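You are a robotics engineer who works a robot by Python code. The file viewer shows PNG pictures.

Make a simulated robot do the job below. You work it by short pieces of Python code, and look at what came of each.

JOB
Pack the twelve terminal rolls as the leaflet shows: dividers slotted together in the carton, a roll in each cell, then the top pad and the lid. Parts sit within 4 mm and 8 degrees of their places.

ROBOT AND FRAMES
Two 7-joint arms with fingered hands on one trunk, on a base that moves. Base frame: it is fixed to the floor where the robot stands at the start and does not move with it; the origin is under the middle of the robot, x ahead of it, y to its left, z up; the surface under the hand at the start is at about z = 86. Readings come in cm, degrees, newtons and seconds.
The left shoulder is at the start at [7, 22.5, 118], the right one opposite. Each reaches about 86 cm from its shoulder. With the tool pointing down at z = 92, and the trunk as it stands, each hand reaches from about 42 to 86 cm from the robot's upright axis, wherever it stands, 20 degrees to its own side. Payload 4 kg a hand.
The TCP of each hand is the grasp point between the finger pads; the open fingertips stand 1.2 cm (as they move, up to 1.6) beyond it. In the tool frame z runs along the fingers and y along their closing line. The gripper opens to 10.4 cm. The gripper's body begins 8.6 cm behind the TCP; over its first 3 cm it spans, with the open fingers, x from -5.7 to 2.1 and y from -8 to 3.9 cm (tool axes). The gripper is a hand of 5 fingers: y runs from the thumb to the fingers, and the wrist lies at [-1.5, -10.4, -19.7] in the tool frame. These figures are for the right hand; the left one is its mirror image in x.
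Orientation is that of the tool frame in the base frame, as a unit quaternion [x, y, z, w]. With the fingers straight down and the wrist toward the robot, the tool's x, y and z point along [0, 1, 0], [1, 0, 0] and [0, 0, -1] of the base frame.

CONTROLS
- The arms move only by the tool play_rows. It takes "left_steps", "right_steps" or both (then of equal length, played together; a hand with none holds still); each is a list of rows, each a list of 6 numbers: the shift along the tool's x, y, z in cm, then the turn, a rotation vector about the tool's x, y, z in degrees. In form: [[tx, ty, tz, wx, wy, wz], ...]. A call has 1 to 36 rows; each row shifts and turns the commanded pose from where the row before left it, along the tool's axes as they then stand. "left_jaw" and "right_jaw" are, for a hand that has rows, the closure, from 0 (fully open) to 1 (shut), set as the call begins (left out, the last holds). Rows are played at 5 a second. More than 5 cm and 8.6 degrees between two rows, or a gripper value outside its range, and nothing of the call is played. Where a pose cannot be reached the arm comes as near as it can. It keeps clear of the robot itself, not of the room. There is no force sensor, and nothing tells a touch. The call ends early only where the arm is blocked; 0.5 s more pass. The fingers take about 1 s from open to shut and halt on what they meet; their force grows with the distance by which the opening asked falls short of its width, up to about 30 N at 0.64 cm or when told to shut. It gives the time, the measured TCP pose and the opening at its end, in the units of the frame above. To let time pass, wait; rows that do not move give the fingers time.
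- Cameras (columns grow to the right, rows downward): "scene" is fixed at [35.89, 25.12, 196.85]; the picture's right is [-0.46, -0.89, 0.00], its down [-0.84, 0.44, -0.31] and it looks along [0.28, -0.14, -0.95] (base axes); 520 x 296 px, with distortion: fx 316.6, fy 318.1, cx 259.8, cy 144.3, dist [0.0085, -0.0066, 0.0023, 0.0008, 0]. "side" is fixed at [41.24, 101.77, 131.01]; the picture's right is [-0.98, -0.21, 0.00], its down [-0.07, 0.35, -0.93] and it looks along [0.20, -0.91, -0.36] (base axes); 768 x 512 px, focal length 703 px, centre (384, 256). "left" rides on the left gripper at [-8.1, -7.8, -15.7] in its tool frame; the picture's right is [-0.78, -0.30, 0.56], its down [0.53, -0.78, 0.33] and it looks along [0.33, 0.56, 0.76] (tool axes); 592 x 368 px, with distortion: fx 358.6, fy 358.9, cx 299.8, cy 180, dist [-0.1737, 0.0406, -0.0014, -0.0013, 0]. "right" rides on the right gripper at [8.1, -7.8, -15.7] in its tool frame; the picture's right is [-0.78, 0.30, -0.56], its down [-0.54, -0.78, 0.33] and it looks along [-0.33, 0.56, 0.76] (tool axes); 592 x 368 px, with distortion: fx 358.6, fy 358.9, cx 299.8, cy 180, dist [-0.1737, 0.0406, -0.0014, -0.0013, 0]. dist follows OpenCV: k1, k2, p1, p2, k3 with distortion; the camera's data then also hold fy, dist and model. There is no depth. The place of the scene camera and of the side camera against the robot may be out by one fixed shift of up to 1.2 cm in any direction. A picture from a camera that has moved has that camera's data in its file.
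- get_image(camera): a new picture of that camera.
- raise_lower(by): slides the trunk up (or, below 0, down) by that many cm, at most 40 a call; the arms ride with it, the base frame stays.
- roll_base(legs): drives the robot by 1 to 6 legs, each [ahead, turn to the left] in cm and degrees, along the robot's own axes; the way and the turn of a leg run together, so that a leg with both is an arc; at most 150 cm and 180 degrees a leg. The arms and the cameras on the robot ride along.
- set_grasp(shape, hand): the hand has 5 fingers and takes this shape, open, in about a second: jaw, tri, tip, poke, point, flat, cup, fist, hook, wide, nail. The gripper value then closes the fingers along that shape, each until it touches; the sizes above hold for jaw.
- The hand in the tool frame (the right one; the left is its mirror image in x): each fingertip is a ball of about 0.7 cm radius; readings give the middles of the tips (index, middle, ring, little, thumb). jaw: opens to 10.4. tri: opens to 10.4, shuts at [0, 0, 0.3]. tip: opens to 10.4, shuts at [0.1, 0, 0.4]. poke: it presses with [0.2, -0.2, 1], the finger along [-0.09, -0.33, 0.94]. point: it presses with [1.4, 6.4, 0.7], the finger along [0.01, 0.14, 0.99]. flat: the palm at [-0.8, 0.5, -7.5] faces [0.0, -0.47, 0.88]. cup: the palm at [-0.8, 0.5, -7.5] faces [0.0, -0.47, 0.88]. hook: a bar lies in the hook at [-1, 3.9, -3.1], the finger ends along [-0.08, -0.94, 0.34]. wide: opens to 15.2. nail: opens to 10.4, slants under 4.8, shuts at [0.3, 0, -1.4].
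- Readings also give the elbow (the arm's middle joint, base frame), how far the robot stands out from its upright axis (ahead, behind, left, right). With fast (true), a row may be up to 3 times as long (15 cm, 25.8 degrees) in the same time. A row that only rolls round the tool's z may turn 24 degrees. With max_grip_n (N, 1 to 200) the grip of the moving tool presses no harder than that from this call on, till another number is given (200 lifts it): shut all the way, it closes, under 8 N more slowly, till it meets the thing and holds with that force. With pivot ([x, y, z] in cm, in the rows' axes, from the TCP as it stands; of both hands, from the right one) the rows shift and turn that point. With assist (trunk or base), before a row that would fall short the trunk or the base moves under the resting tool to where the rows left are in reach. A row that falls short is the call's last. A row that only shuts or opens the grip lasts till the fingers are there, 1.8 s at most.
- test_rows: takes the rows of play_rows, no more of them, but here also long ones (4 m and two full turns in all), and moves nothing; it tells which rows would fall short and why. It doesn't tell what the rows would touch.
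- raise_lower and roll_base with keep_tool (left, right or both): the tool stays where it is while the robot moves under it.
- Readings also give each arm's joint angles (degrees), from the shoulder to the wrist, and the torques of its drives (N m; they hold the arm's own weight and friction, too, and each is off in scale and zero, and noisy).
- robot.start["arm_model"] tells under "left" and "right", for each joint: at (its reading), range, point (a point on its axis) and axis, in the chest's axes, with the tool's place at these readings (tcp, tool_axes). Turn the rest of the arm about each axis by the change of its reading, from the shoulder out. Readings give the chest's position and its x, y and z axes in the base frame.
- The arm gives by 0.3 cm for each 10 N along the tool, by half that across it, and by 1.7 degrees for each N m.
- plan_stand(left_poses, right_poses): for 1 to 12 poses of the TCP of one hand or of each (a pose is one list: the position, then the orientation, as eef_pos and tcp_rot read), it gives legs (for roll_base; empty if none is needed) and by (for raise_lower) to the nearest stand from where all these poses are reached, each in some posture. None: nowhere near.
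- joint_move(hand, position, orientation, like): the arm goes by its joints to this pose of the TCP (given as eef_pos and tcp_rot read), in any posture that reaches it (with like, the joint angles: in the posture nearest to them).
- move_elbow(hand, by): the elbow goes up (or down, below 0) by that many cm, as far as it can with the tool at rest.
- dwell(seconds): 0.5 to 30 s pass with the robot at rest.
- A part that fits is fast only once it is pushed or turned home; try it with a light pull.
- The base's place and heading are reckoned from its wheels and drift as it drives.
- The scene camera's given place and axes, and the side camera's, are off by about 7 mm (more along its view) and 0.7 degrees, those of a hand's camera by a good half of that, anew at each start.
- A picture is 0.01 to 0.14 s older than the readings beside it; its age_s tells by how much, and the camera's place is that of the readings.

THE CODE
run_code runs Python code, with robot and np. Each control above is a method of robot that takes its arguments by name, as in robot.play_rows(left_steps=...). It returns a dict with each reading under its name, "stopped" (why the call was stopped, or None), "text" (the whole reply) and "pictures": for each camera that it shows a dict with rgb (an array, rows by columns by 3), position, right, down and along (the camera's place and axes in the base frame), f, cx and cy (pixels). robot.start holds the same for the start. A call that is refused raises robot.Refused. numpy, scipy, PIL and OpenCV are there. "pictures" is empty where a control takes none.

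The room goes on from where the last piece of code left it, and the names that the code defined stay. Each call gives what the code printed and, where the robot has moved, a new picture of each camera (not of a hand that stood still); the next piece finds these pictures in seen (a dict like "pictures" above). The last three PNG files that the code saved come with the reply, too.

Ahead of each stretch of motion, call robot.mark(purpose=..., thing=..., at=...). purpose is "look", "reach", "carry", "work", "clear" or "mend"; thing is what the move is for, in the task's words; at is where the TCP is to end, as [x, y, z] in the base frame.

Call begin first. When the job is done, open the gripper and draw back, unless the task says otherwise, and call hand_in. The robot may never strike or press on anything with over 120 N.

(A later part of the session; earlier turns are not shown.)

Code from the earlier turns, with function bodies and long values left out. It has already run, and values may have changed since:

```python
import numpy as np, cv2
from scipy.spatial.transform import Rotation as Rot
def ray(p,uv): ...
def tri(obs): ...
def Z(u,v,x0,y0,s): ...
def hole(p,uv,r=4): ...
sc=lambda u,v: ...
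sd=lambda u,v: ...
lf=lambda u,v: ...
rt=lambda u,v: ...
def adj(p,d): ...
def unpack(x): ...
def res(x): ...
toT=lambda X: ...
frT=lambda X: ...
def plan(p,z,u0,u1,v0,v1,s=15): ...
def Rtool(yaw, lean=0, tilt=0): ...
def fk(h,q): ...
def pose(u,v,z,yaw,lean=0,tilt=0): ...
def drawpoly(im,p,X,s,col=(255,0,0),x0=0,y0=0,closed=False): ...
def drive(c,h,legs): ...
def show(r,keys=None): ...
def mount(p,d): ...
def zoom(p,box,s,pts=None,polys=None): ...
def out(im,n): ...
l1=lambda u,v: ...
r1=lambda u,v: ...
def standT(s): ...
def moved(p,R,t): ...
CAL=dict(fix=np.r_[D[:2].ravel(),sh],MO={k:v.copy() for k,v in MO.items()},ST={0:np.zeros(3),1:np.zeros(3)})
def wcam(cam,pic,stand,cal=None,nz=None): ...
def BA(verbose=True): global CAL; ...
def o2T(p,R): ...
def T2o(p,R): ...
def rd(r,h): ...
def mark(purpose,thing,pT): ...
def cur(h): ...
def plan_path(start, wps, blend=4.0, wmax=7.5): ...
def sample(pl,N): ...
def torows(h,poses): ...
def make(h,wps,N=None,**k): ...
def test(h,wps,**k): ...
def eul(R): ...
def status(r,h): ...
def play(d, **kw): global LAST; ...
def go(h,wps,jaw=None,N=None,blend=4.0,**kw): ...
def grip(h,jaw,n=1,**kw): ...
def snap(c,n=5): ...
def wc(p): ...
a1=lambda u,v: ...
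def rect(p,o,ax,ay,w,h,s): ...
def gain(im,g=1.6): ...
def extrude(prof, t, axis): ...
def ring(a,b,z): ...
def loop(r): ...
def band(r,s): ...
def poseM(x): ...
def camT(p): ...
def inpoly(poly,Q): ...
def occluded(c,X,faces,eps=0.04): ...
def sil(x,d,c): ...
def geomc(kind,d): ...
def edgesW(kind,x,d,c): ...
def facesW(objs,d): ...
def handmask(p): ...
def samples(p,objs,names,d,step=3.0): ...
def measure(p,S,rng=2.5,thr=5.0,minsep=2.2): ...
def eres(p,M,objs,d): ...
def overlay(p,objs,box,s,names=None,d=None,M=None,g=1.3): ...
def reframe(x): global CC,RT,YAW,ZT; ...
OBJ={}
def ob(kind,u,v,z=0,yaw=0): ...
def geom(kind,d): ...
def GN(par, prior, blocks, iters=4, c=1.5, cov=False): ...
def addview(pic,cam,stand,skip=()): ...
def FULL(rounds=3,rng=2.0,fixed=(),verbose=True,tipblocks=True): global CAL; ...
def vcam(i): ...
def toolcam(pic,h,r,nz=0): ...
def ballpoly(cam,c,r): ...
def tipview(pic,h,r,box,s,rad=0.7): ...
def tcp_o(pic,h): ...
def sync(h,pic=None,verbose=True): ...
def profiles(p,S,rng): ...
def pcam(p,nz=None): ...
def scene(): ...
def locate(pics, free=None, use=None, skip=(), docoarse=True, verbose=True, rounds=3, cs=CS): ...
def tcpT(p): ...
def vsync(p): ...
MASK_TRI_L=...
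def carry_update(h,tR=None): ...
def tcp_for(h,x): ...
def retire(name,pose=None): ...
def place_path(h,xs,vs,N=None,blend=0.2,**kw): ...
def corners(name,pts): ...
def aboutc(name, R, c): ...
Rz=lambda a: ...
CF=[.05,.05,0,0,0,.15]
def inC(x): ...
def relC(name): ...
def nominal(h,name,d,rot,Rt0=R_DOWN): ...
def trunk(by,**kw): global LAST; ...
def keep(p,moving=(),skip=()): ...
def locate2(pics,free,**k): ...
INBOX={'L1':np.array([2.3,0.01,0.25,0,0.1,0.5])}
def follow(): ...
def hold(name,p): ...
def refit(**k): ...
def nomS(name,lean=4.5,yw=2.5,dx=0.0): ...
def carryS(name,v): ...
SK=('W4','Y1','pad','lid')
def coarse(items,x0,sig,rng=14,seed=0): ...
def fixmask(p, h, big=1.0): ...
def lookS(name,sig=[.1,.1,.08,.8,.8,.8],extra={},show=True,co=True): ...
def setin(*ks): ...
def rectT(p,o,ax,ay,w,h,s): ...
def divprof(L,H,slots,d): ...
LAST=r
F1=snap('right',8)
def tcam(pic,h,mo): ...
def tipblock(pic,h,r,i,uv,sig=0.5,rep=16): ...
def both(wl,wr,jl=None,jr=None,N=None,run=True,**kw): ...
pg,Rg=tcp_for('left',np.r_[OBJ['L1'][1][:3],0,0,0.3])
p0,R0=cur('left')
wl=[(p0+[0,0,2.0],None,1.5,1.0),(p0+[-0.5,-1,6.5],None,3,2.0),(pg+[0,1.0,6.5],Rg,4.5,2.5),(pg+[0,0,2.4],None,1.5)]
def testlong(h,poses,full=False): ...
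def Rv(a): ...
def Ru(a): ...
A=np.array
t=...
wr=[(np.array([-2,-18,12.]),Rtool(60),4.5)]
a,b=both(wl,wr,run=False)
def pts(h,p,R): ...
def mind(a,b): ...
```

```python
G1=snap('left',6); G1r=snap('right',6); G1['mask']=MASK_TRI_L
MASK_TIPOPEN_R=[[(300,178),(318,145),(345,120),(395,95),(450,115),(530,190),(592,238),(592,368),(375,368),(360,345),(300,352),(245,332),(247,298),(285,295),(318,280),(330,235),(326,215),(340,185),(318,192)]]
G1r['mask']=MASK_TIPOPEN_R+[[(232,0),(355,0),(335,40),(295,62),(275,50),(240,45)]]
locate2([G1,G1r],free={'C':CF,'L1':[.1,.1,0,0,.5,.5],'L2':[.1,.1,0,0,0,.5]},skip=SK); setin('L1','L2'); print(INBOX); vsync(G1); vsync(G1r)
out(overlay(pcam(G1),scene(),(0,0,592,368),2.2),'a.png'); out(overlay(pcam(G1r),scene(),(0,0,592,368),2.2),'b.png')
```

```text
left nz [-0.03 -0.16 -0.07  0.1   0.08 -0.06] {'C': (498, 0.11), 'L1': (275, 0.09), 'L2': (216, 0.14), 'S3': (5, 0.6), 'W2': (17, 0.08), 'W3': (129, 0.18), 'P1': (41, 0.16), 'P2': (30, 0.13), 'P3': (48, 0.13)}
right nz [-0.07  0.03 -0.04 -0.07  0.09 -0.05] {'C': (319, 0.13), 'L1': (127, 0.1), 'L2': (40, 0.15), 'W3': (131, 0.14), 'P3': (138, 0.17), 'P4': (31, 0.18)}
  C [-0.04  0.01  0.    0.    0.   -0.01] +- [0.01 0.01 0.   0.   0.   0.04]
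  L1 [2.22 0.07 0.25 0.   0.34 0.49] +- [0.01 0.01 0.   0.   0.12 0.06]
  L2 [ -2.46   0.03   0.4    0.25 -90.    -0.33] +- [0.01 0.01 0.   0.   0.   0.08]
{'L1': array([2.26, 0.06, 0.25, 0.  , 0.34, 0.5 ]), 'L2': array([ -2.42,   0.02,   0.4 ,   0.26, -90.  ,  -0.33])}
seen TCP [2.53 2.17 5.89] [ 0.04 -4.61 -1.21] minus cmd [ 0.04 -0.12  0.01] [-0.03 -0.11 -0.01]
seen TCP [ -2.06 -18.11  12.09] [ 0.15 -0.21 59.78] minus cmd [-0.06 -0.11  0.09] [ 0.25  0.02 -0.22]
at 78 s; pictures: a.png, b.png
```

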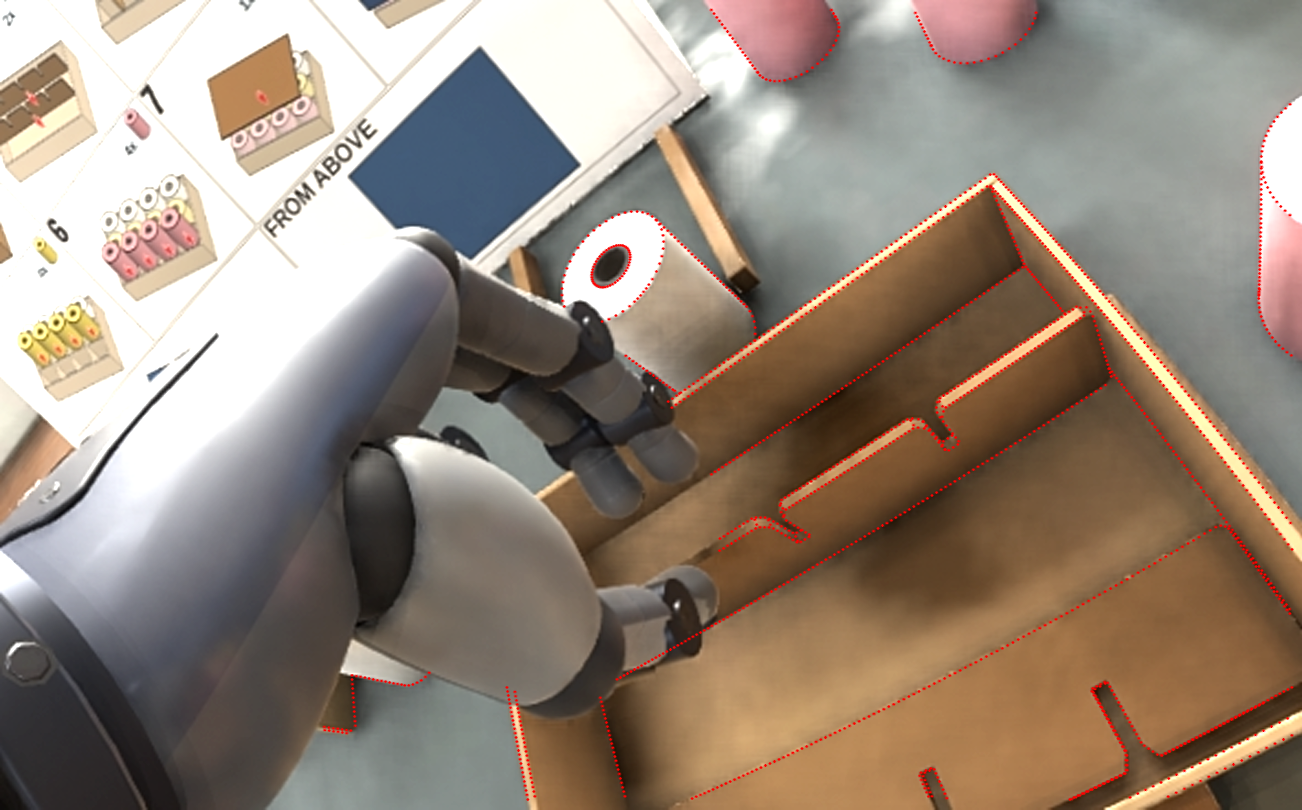

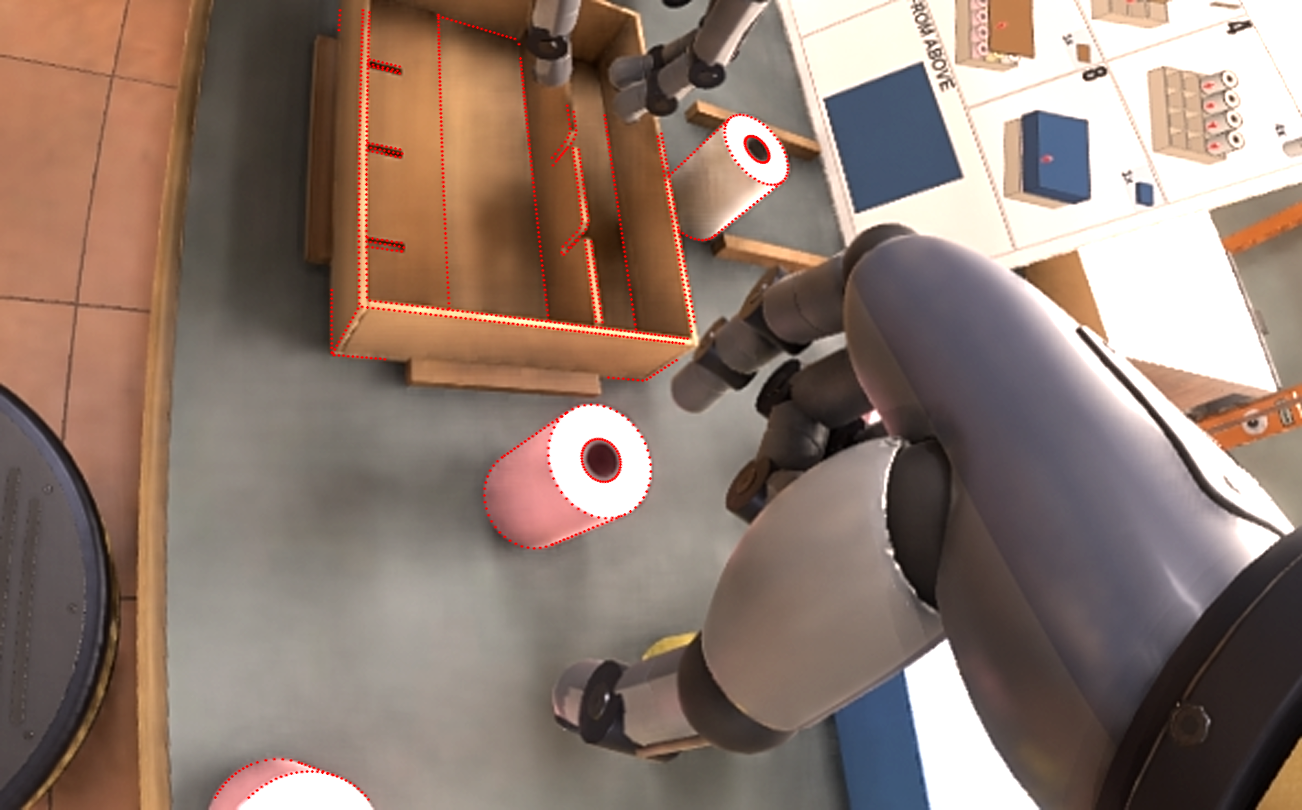

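```python
keep(G1r,moving=('L2',),skip=SK); keep(G1,moving=('L2','S3'),skip=SK); retire('L1'); retire('C')
pg,Rg=tcp_for('left',np.r_[OBJ['L1'][1][:3],0,0,0.4]); print(pg)
go('left',[(pg,Rg,1.0)]); grip('left',1.0,max_grip_n=6); print(LAST['left_fingertips'])
G2=snap('left',6); G2['mask']=MASK_TRI_L
locate2([G2],free={'C':CF,'L1':[.1,.1,.03,.2,1.5,.8]},skip=SK); hold('L1',G2); vsync(G2); print(relC('L1'))
out(overlay(pcam(G2),scene(),(200,60,592,368),3.2),'a.png')
```

```text
[2.43 2.34 3.48]
left t 79.0 at [2.46 2.38 3.4 ] rot [ 0.14 -4.56 -1.1 ] err [ 0.03  0.04 -0.08] [ 0.08 -0.06  0.01] w 2.15 elbow [-13.  33.  32.] q [63.5, 46.3, -104.7, 122.7, 11.6, -74.5, 97.6]  
left t 80.5 at [2.47 2.39 3.44] rot [ 0.14 -4.56 -1.1 ] err [ 0.04  0.04 -0.04] [ 0.08 -0.06  0.01] w 0.0 elbow [-13.  33.  32.] q [63.6, 46.4, -104.7, 122.8, 11.6, -74.5, 97.6]  
[[-0.91, 0.43, 0.53], [0.95, 0.52, 0.37], [2.45, -0.7, -5.91], [3.59, -0.73, -6.52], [0.03, -0.91, 0.28]]
left nz [ 0.02 -0.06 -0.01  0.09  0.11 -0.12] {'C': (533, 0.12), 'L1': (271, 0.08), 'L2': (232, 0.19), 'W2': (6, 0.08), 'W3': (132, 0.16), 'P1': (20, 0.15), 'P2': (3, 0.14), 'P3': (55, 0.09)}
  C [-0.05  0.03  0.    0.    0.    0.08] +- [0.01 0.   0.   0.   0.   0.04]
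  L1 [ 2.17  0.09  0.25 -0.05  1.   -2.29] +- [0.01 0.01 0.02 0.16 0.13 0.11]
in hand [-2.18 -0.54  3.11] [-0.14  5.62 -1.15]
seen TCP [2.51 2.26 3.39] [ 0.04 -4.63 -1.13] minus cmd [ 0.08 -0.08 -0.08] [-0.02 -0.13 -0.03]
[ 2.22  0.06  0.25 -0.05  1.   -2.37]
at 80 s; pictures: scene, left, side, a.png
```

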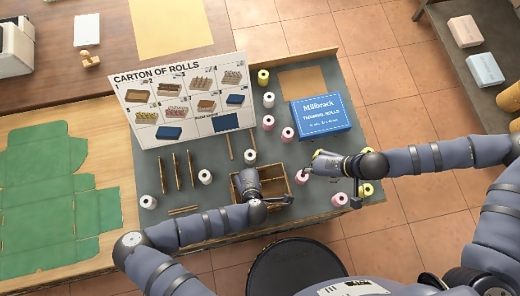

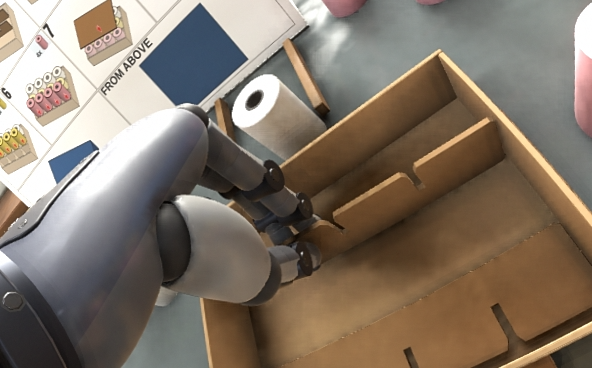

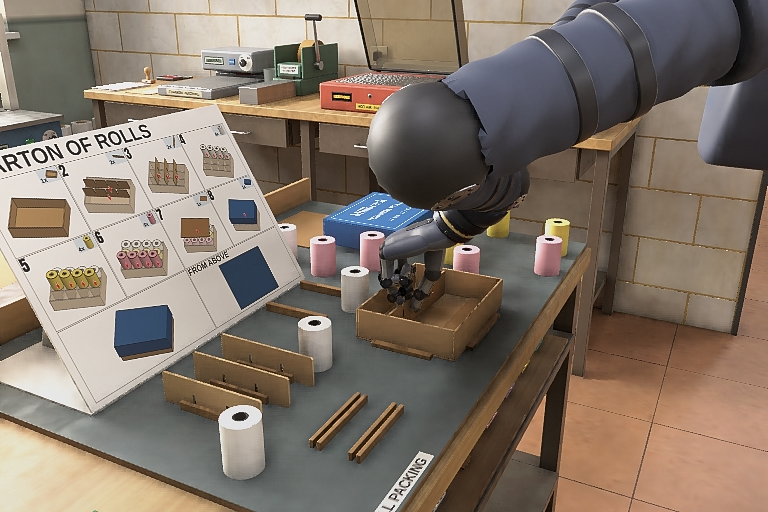

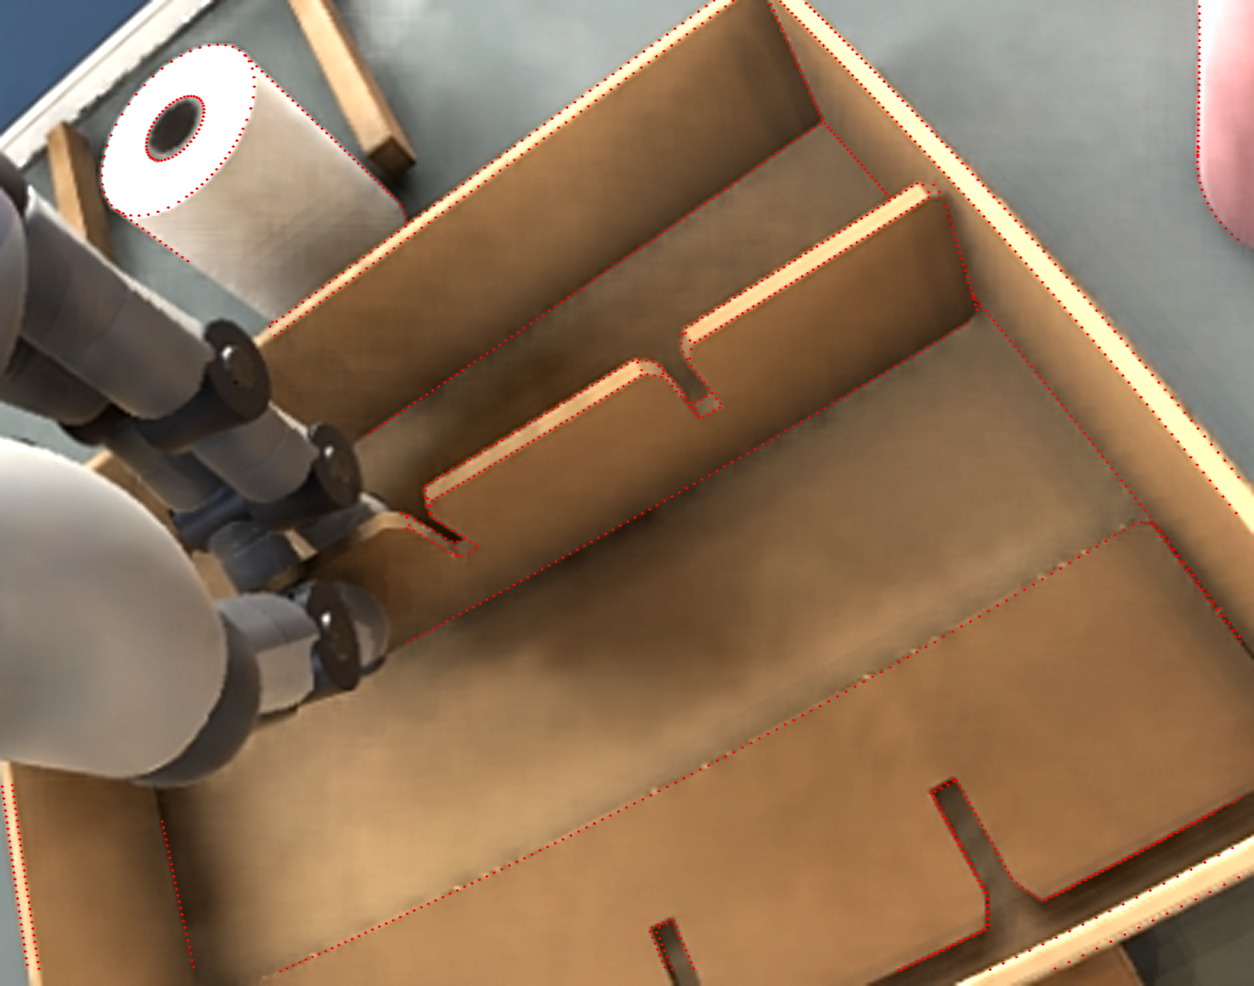

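```python
def both(wl,wr,jl=None,jr=None,dl=0,dr=0,run=True,blend=4.0,stretch=True,**kw):
    nl=len(make('left',wl,blend=blend)[0]); nr=len(make('right',wr,blend=blend)[0]); n=max(nl+dl,nr+dr); o={}
    for h,w,d,k in(('left',wl,dl,nl),('right',wr,dr,nr)):
        r_,p_=make(h,w,N=n-d if stretch else k,blend=blend); m=n-d-len(r_)
        o[h]=([[0.]*6]*d+r_+[[0.]*6]*m,[cur(h)]*d+p_+[p_[-1]]*m)
    (rl,pl_),(rr,pr_)=o['left'],o['right']
    t=robot.test_rows(left_steps=rl[:36],right_steps=rr[:36])
    if 'every row' not in t['text']: raise RuntimeError(t['text'])
    if not run: print(n,'rows ok',nl,nr,mind(pl_,pr_)); return pl_,pr_
    for i in range(0,n,36): r=play({'left':(rl[i:i+36],pl_[i:i+36],jl),'right':(rr[i:i+36],pr_[i:i+36],jr)},**kw)
    return r
INBOX.pop('L1')
xs=[inC([2.2,0.02,0.6,0,0,-11]),inC([2.2,0.0,4.6,0,0,-12]),inC([2.2,1.0,7.5,0,0,-12]),inC([2.0,21,7.5,0,0,-12])]
wl=[tcp_for('left',x)+(v,b) for x,v,b in zip(xs,[0.6,1.5,3,4.5],[0.2,0.8,1.5,0])]
wr=[(A([-4.0,-1.5,9.]),Rtool(85),4.5,2.0),(A([-4.0,0,6.0]),Rtool(85),2)]
a,b=both(wl,wr,dr=8,run=False)
for (p,R),(q,Q) in zip(a,b): print(p.round(1),q.round(1))
```

```text
17 rows ok 14 9 [11.5, 12.1, 12.7, 13.2, 13.6, 14.1, 14.7, 15.7, 17.0, 17.6, 17.8, 17.5, 17.6, 17.9, 18.5, 19.0, 19.2]
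[2.5 2.2 3.4] [ -2.1 -18.1  12.1]
[2.6 2.2 3.5] [ -2.1 -18.1  12.1]
[2.7 2.2 3.7] [ -2.1 -18.1  12.1]
[2.8 2.2 4.1] [ -2.1 -18.1  12.1]
[2.8 2.1 5.2] [ -2.1 -18.1  12.1]
[2.8 2.1 6.4] [ -2.1 -18.1  12.1]
[2.8 2.2 7.5] [ -2.1 -18.1  12.1]
[2.8 2.5 8.9] [ -2.1 -18.1  12.1]
[ 2.8  3.9 10.5] [ -2.2 -17.3  11.9]
[ 2.7  6.8 10.7] [ -2.4 -15.3  11.6]
[ 2.7 10.3 10.7] [ -2.8 -12.2  11. ]
[ 2.7 13.8 10.7] [-3.2 -8.3 10.3]
[ 2.6 17.1 10.7] [-3.6 -4.8  9.6]
[ 2.6 19.6 10.7] [-3.9 -2.3  9. ]
[ 2.6 21.5 10.7] [-4.  -1.   7.9]
[ 2.6 22.7 10.7] [-4.  -0.3  6.5]
[ 2.6 23.1 10.7] [-4.  0.  6.]
at 80 s; pictures: scene, side
```

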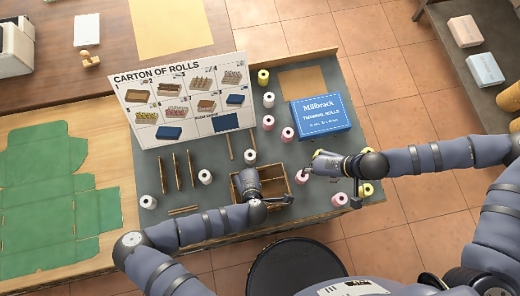

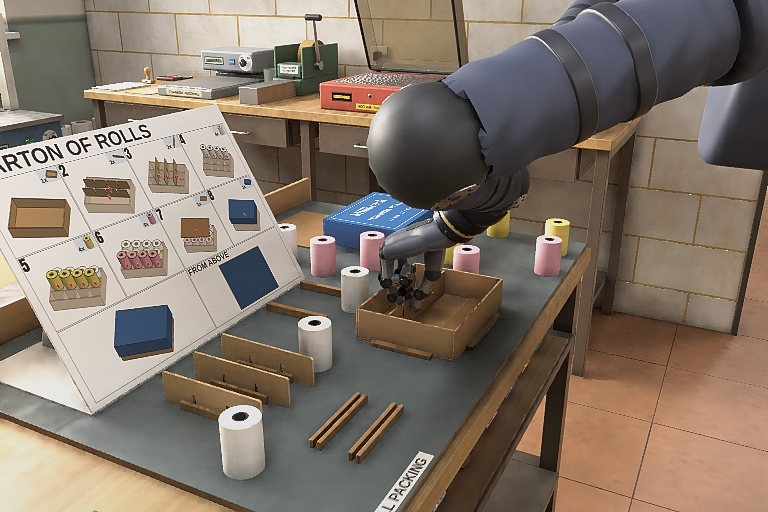

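```python
wr=[(A([-3.6,-1.0,9.]),Rtool(85),4.5,2.0),(A([-3.65,0,6.0]),Rtool(85),2.5,1.0),(A([-3.65,0,2.8]),Rtool(85),1.8)]
both(wl,wr,dr=8,stretch=False); carry_update('left')
G3=snap('right',6); G3['mask']=MASK_TIPOPEN_R; G3l=snap('left',6); G3l['mask']=MASK_TRI_L
locate2([G3,G3l],free={'C':CF,'L1':[.15,.15,.15,1,1.5,1.5],'L2':[.1,.1,0,0,0,.5]},skip=SK); setin('L2'); print(INBOX); vsync(G3); hold('L1',G3l); vsync(G3l); print(LAST['right_fingertips'])
out(overlay(pcam(G3),scene(),(0,0,592,368),2.2),'a.png')
```

```text
left t 84.6 at [ 2.68 23.1  10.66] rot [  0.18  -5.27 -10.43] err [ 0.11 -0.02  0.01] [0.15 0.33 0.35] w 0.0 elbow [-31.  44.  42.] q [74.4, 88.4, -103.4, 124.5, 34.3, -35.1, 56.7]  
right t 84.6 at [-3.59  0.03  2.81] rot [-0.06  0.34 85.34] err [0.06 0.03 0.01] [-0.34 -0.03  0.34] w 7.17 elbow [ -4. -36.  40.] q [85.9, 5.4, -123.9, 95.4, -109.6, 20.2, -164.4]  
right nz [-0.02 -0.05  0.05 -0.04 -0.02  0.02] {'C': (304, 0.17), 'L1': (93, 0.12), 'L2': (95, 0.18), 'S1': (12, 0.44), 'S2': (14, 0.35), 'S3': (17, 0.34), 'W1': (10, 0.06), 'W2': (113, 0.23)}
left nz [-0.04  0.   -0.03  0.02 -0.08 -0.07] {'C': (297, 0.08), 'L1': (284, 0.1), 'S1': (6, 0.26), 'S2': (7, 0.17), 'S3': (93, 0.27), 'W1': (87, 0.13), 'W2': (111, 0.24), 'W3': (37, 0.11)}
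  C [-0.03  0.03  0.    0.    0.    0.02] +- [0.01 0.01 0.   0.   0.   0.05]
  L1 [  1.88  21.07   7.63   0.03   0.53 -12.14] +- [0.02 0.02 0.03 0.21 0.13 0.13]
  L2 [ -2.44   0.02   0.4    0.25 -90.    -0.18] +- [0.02 0.02 0.   0.   0.   0.14]
{'L2': array([ -2.41,  -0.01,   0.4 ,   0.23, -90.  ,  -0.19])}
seen TCP [-3.66  0.02  2.77] [ 0.08  0.33 85.33] minus cmd [-0.01  0.02 -0.03] [-0.33  0.1   0.33]
in hand [-2.19 -0.59  3.09] [-0.3   5.84 -1.58]
seen TCP [ 2.57 23.16 10.77] [  0.2   -5.32 -10.57] minus cmd [0.01 0.04 0.12] [0.17 0.28 0.22]
[[0.02, 4.25, 0.41], [-0.77, -0.36, -4.72], [-2.51, -0.74, -5.48], [-3.66, -0.88, -6.19], [0.07, -4.37, 0.29]]
at 85 s; pictures: scene, right, left, side, a.png
```

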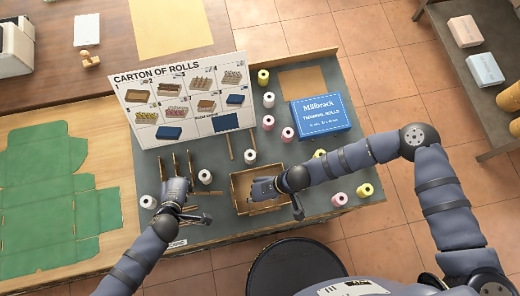

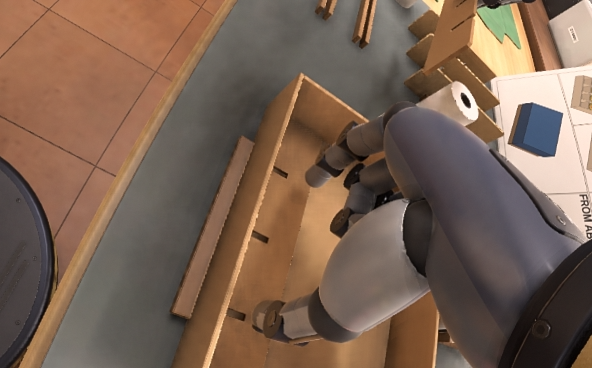

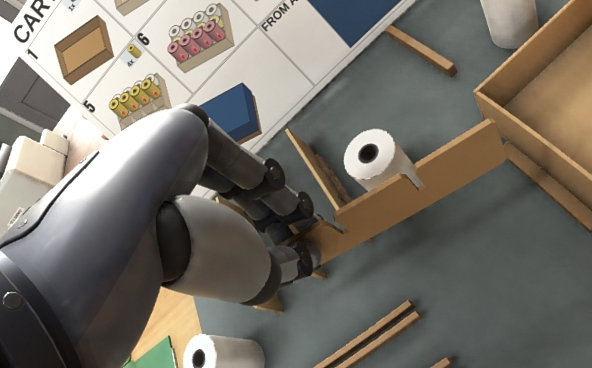

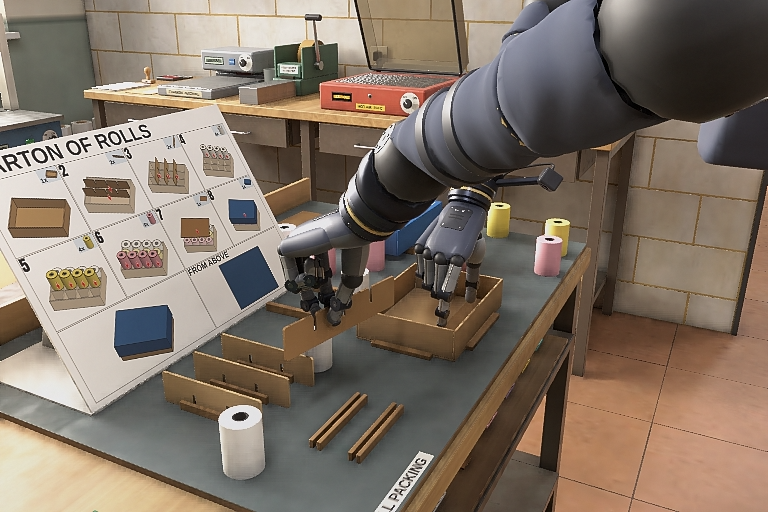

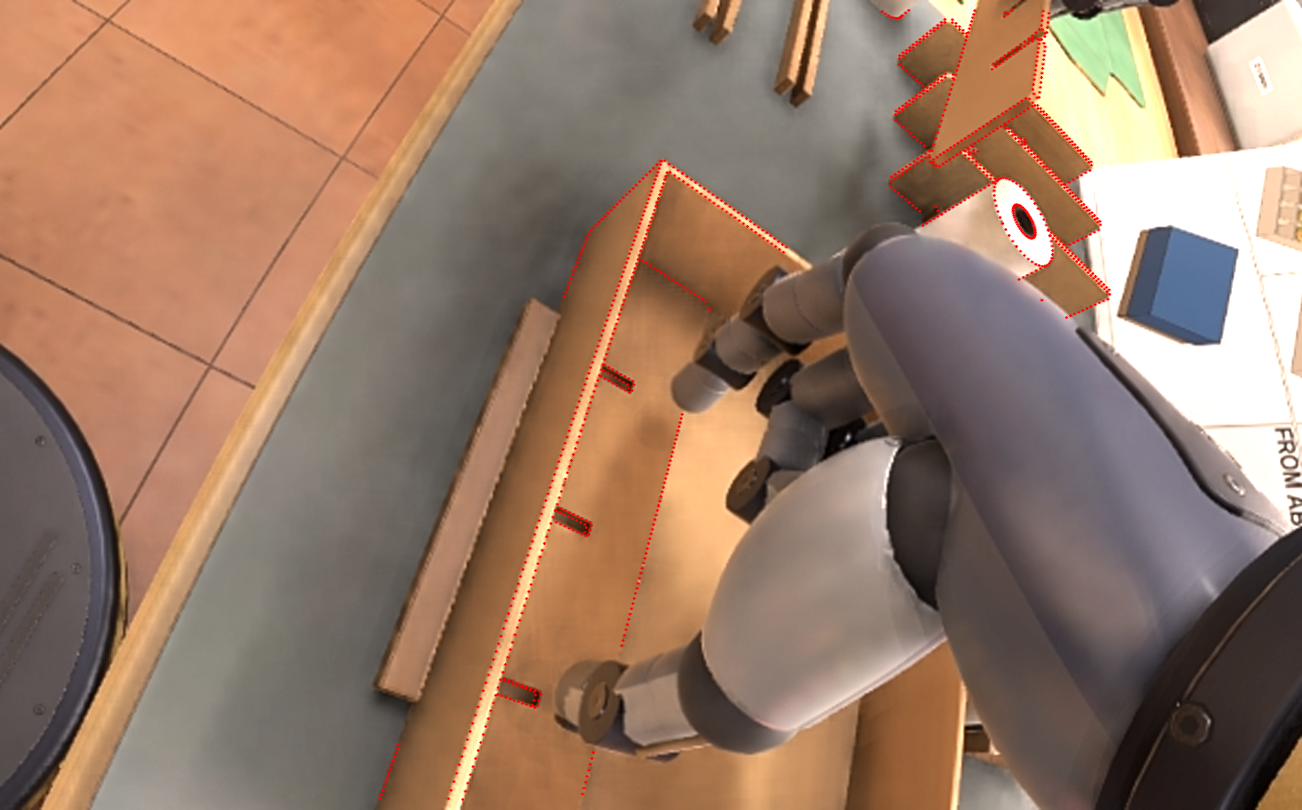

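```python
keep(G3,moving=('L2','L1','S3'),skip=SK); retire('C')
R85=Rtool(85.3); INBOX.pop('L2')
mark('mend','long divider',A([0.5,0,1.42]))
go('right',[(A([-3.66,0.02,1.9]),R85,1.0,0),(A([-3.66,0.02,1.42]),R85,0.3,0),(A([-3.4,0.02,1.42]),R85,0.3,0),(A([0.45,0.02,1.42]),R85,0.7)],blend=0)
print(LAST['right_fingertips'],LAST['right_joint torques'])
G4=snap('right',6); G4['mask']=MASK_TIPOPEN_R
OBJ['L2'][1][0]+=4.1
locate2([G4],free={'C':CF,'L2':[.4,.1,0,0,0,1]},skip=SK); print(relC('L2'),tcpT(G4)[0])
out(overlay(pcam(G4),scene(),(0,0,592,368),2.2),'a.png')
```

```text
right t 87.8 at [ 0.49 -0.07  1.61] rot [ 0.15 -0.21 85.34] err [ 0.04 -0.09  0.19] [0.22 0.13 0.04] w 7.39 elbow [ -5. -28.  47.] q [98.1, -9.9, -146.5, 85.7, -127.7, -5.2, -127.2]  
[[0.02, 4.25, 0.41], [-0.77, -0.36, -4.72], [-2.51, -0.74, -5.48], [-3.66, -0.88, -6.19], [0.07, -4.37, 0.29]] [14.9, 2.08, 4.35, -1.64, -0.09, -0.32, -0.11]
right nz [-0.06 -0.02 -0.03 -0.01  0.04  0.12] {'C': (391, 0.1), 'L1': (25, 0.26), 'L2': (29, 0.3), 'S1': (8, 0.16), 'S2': (13, 0.46), 'S3': (24, 0.16), 'W2': (142, 0.16)}
  C [0.01 0.01 0.   0.   0.   0.03] +- [0.02 0.03 0.   0.   0.   0.06]
  L2 [  1.43   0.05   0.4    0.25 -90.     0.6 ] +- [0.03 0.05 0.   0.   0.   0.45]
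[  1.42   0.03   0.4    0.23 -90.     0.58] [ 0.42 -0.02  1.42]
at 88 s; pictures: scene, right, side, a.png
```

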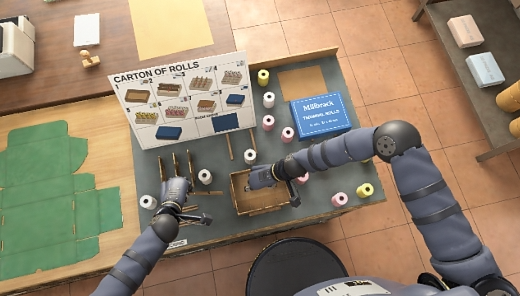

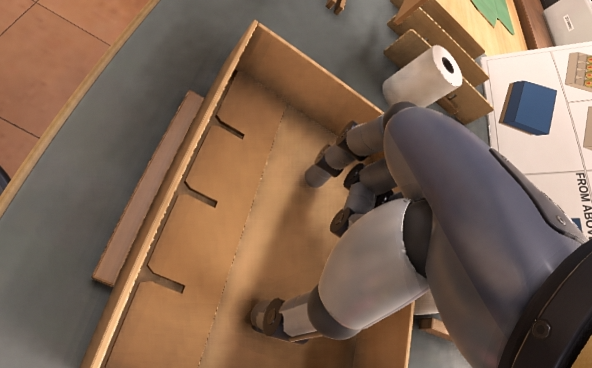

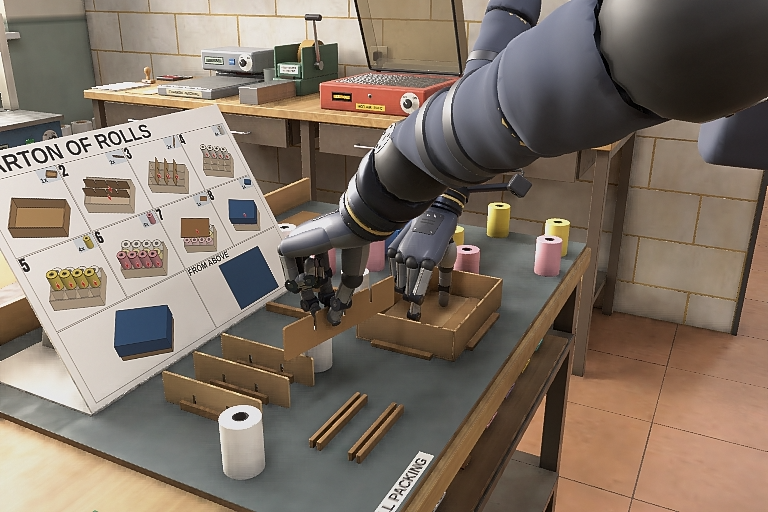

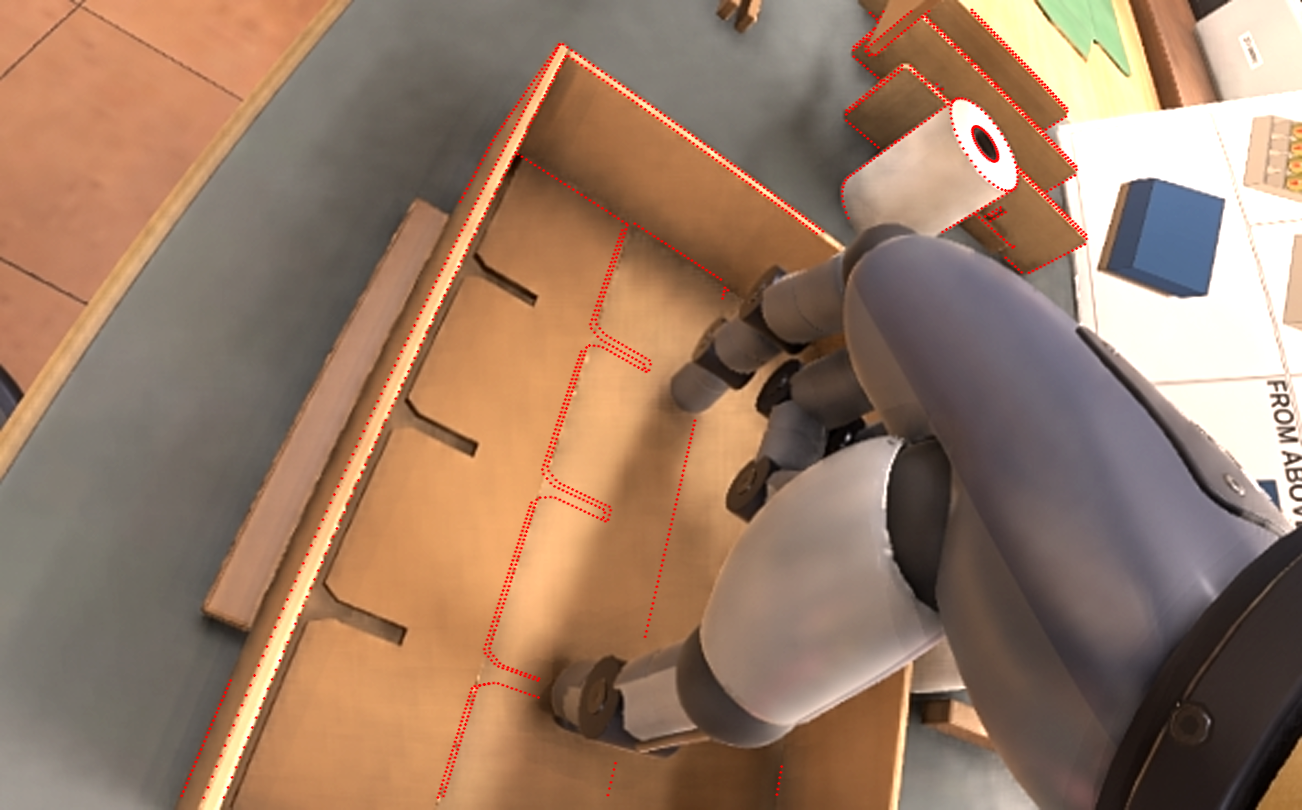

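```python
OBJ['L2']=('L',A([-2.4,0.02,0.4,0.25,-90,-0.2])); G4.pop('nz')
locate2([G4],free={'C':CF,'L2':[.3,.1,0,0,0,1]},skip=SK); print(relC('L2'),tcpT(G4)[0],eul(tcpT(G4)[1]))
out(np.vstack([np.hstack([gain(zoom(g,(235,275,325,355),7),1.4) for g in(G1r,G4)]),np.hstack([gain(zoom(g,(290,115,380,195),7),1.4) for g in(G1r,G4)])]),'a.png')
print(LAST['text'])
```

```text
right nz [-0.05 -0.01 -0.08 -0.01 -0.    0.11] {'C': (407, 0.11), 'L1': (24, 0.25), 'L2': (218, 0.22), 'S1': (8, 0.23), 'S2': (14, 0.43), 'S3': (24, 0.15), 'W2': (142, 0.18)}
  C [-0.    0.01  0.    0.    0.    0.05] +- [0.02 0.03 0.   0.   0.   0.06]
  L2 [ -2.31   0.01   0.4    0.25 -90.     0.15] +- [0.02 0.03 0.   0.   0.   0.1 ]
[ -2.31  -0.     0.4    0.21 -90.     0.11] [ 0.4  -0.05  1.45] [ 0.18 -0.15 85.29]
t: 87.8
left_eef_pos: [62.32, 35.29, 97.61]
left_tcp_rot: [0.843, 0.536, 0.026, 0.038]
left_gripper_width: 0.0
left_shape: tri
left_fingertips: [[-0.86, 0.41, 0.36], [0.95, 0.52, 0.37], [2.59, -0.43, -6.56], [3.66, -0.69, -7.02], [0.03, -0.91, 0.28]]
left_joint angles: [73.9, 88.4, -102.9, 124.5, 34.3, -35.1, 56.7]
left_joint torques: [5.66, 4.74, 4.52, 0.42, -0.33, 0.23, 0.07]
left_elbow: [35.04, 64.44, 129.25]
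right_eef_pos: [54.3, 13.42, 88.56]
right_tcp_rot: [0.168, 0.986, 0.002, -0.001]
right_gripper_width: 7.39
right_shape: nail
right_fingertips: [[0.02, 4.25, 0.41], [-0.77, -0.36, -4.72], [-2.51, -0.74, -5.48], [-3.66, -0.88, -6.19], [0.07, -4.37, 0.29]]
right_joint angles: [98.1, -9.9, -146.5, 85.7, -127.7, -5.2, -127.2]
right_joint torques: [14.9, 2.08, 4.35, -1.64, -0.09, -0.32, -0.11]
right_elbow: [42.44, -12.35, 133.57]
right joints allow a turn about the tool's z of: [140.0, 0.0]
trunk travel left (down, up): [-79.9, 14.1]
robot x, y, heading: [9.06, 14.07, -16.7]
stands out: [49.6, 27.0, 62.2, 30.8]
chest position: [9.52, 14.04, 130.5]
chest axes: [[0.9578, -0.2874, -0.0003], [0.2874, 0.9578, -0.0004], [0.0004, 0.0003, 1.0]]
at 88 s; pictures: a.png
```

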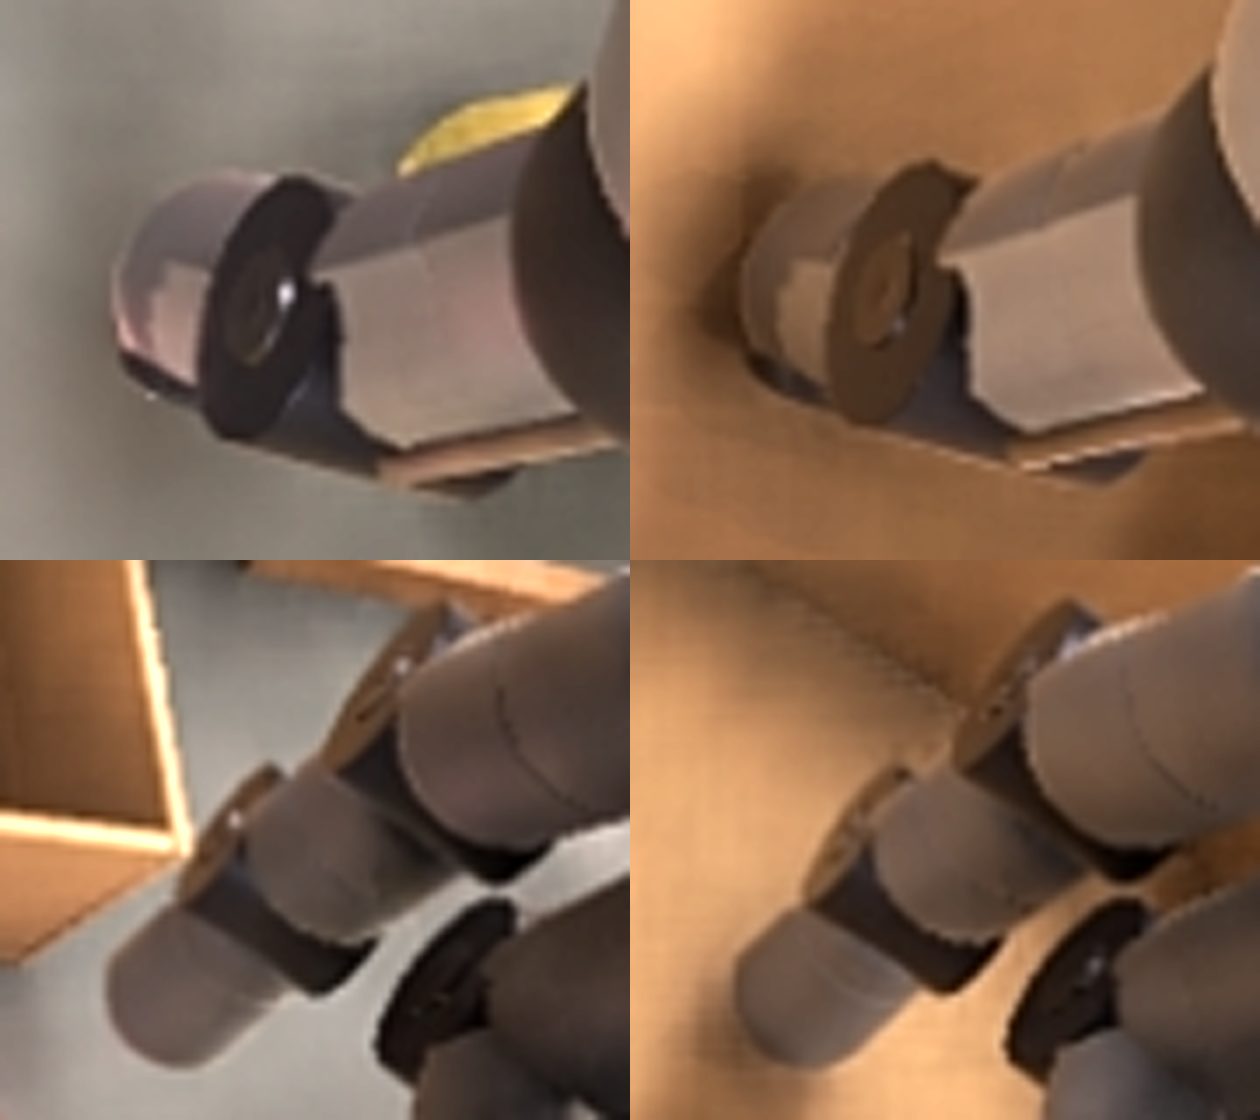

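```python
c=tcam(G1r,'right',CAL['MO']['right'])
def onx(c,uv,x):
    v=ray(c,uv)[0]; return c['position']+v*(x-c['position'][0])/v[0]
for nm,uv,x in [('thIP',(271.1,318.1),0.75),('iDIP',(321.7,153.8),0.7),('iPIP',(344.5,133.5),1.0),('thumb nail a',(235+122/7-.5,275+352/7-.5),0.4),('thumb nail b',(235+195/7-.5,275+395/7-.5),-0.3)]:
    print(nm,onx(c,uv,x))
tp=np.array(LAST['right_fingertips'])
out(np.hstack([gain(zoom(c,(235,275,315,355),8,polys=[ballpoly(c,tp[4],0.75)]),1.4),gain(zoom(c,(290,125,370,205),8,polys=[ballpoly(c,tp[0],0.68)]),1.4)]),'a.png')
s=snap('side',10); out(gain(zoom(s,(390,230,480,335),10),1.3),'b.png')
out(gain(zoom(F1,(268,258,318,308),18),1.3),'c.png')
```

```text
thIP [ 0.75 -4.9  -1.73]
iDIP [ 0.7   4.95 -1.02]
iPIP [ 1.    4.93 -3.45]
thumb nail a [ 0.4  -5.06  0.65]
thumb nail b [-0.3  -5.11  0.76]
at 88 s; pictures: a.png, b.png, c.png
```

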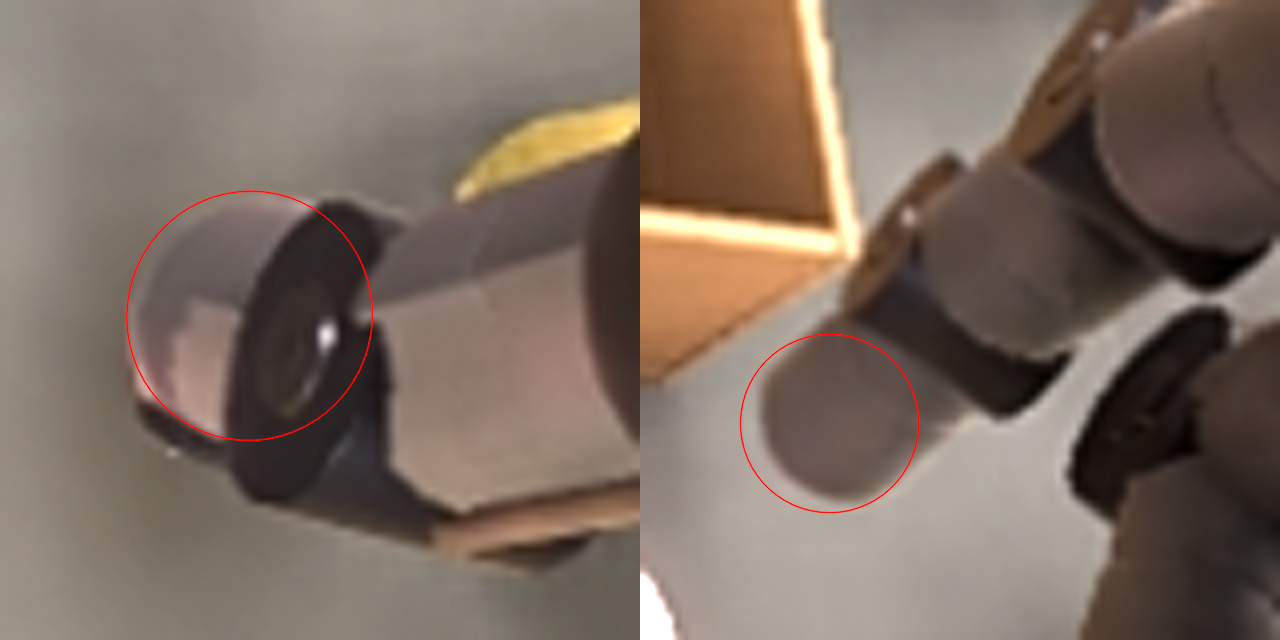

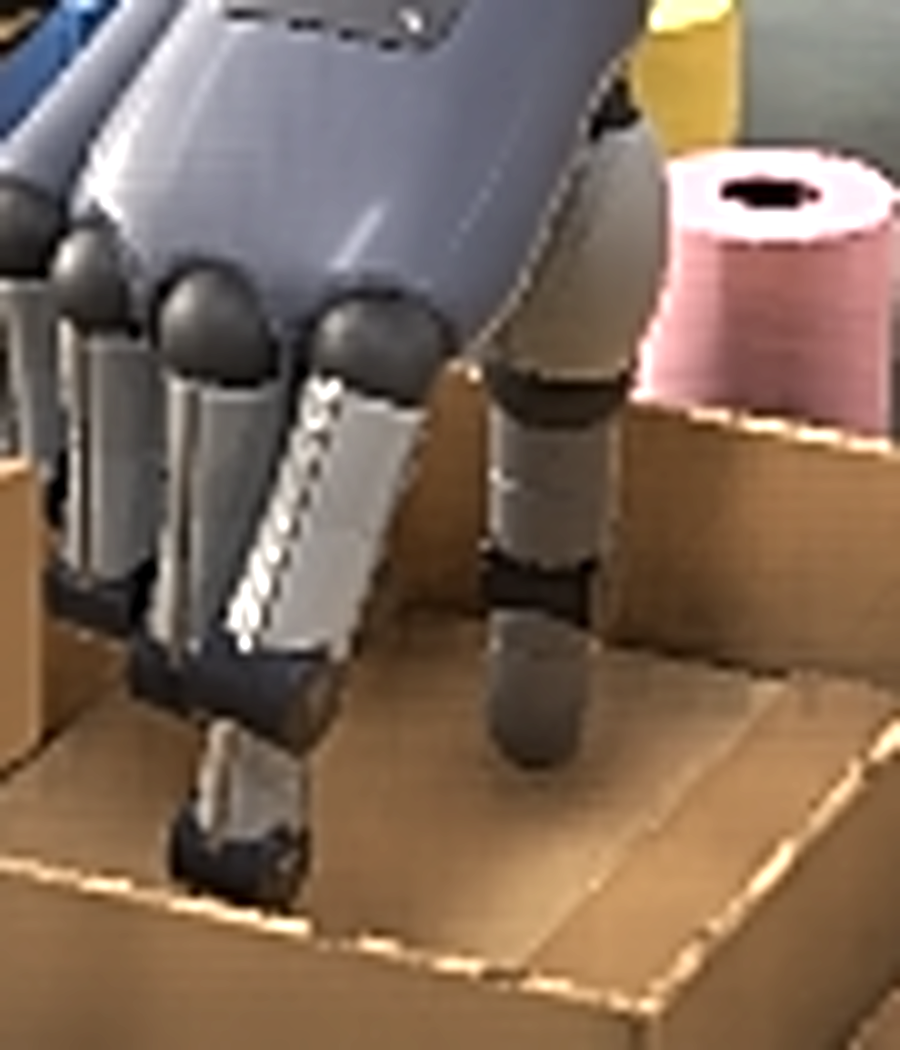

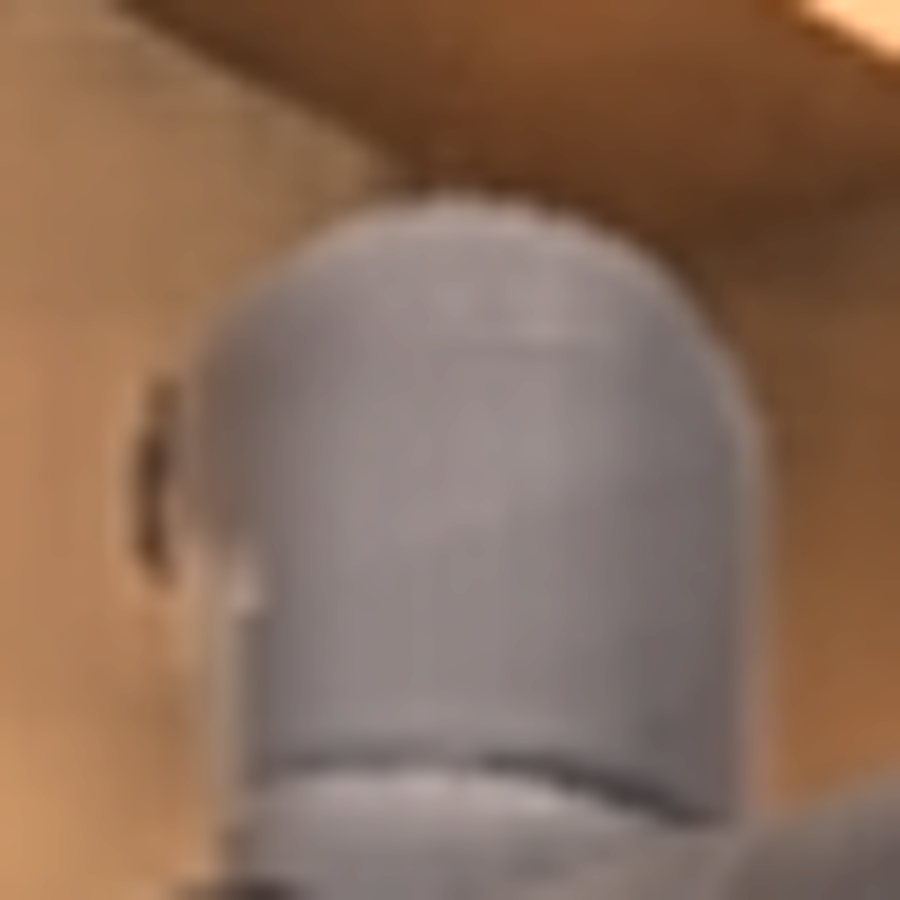

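```python
vsync(G4); R78=Rtool(78)
p0,_=cur('right')
go('right',[(p0+[-0.3,0,0.9],None,0.9,0.4),(A([-3.85,0.5,2.3]),R78,2.0,0.4),(A([-3.9,0.5,1.7]),R78,0.7,0),(A([-3.9,0.5,1.15]),R78,0.35,0),(A([-3.1,0.5,1.15]),R78,0.35)],blend=0)
print(LAST['right_fingertips'],LAST['right_joint torques'])
G5=snap('right',6); G5['mask']=MASK_TIPOPEN_R
OBJ['L2'][1][0]+=0.35
locate2([G5],free={'C':CF,'L2':[.4,.1,0,0,0,1]},skip=SK); print(relC('L2'),tcpT(G5)[0],eul(tcpT(G5)[1]))
out(overlay(pcam(G5),scene(),(0,0,592,368),2.2),'a.png')
```

```text
seen TCP [ 0.4  -0.05  1.45] [ 0.18 -0.15 85.29] minus cmd [-0.05 -0.07  0.03] [ 0.17  0.17 -0.01]
right t 90.0 at [-3.16  0.72  1.56] rot [-0.2  -0.64 77.97] err [-0.06  0.22  0.41] [ 0.58 -0.33 -0.03] w 7.32 elbow [ -4. -36.  39.] q [85.1, 3.4, -126.1, 94.8, -128.7, 20.4, -139.7]  
[[0.08, 4.23, 0.38], [-0.77, -0.36, -4.72], [-2.51, -0.74, -5.48], [-3.66, -0.88, -6.19], [0.1, -4.45, 0.24]] [12.47, 1.0, 2.29, -1.43, -0.29, 0.71, -0.29]
right nz [-0.02 -0.02 -0.01 -0.05 -0.02  0.04] {'C': (289, 0.13), 'L1': (42, 0.9), 'L2': (103, 0.26), 'S1': (10, 0.65), 'S2': (14, 0.4), 'S3': (22, 0.25), 'W2': (134, 0.19)}
  C [ 0.01  0.01  0.    0.    0.   -0.  ] +- [0.03 0.03 0.   0.   0.   0.07]
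  L2 [ -2.27  -0.01   0.4    0.25 -90.    -0.45] +- [0.03 0.03 0.   0.   0.   0.14]
[ -2.28  -0.02   0.4    0.25 -90.    -0.44] [-3.3   0.68  1.6 ] [-0.13 -0.54 77.96]
at 90 s; pictures: scene, right, side, a.png
```

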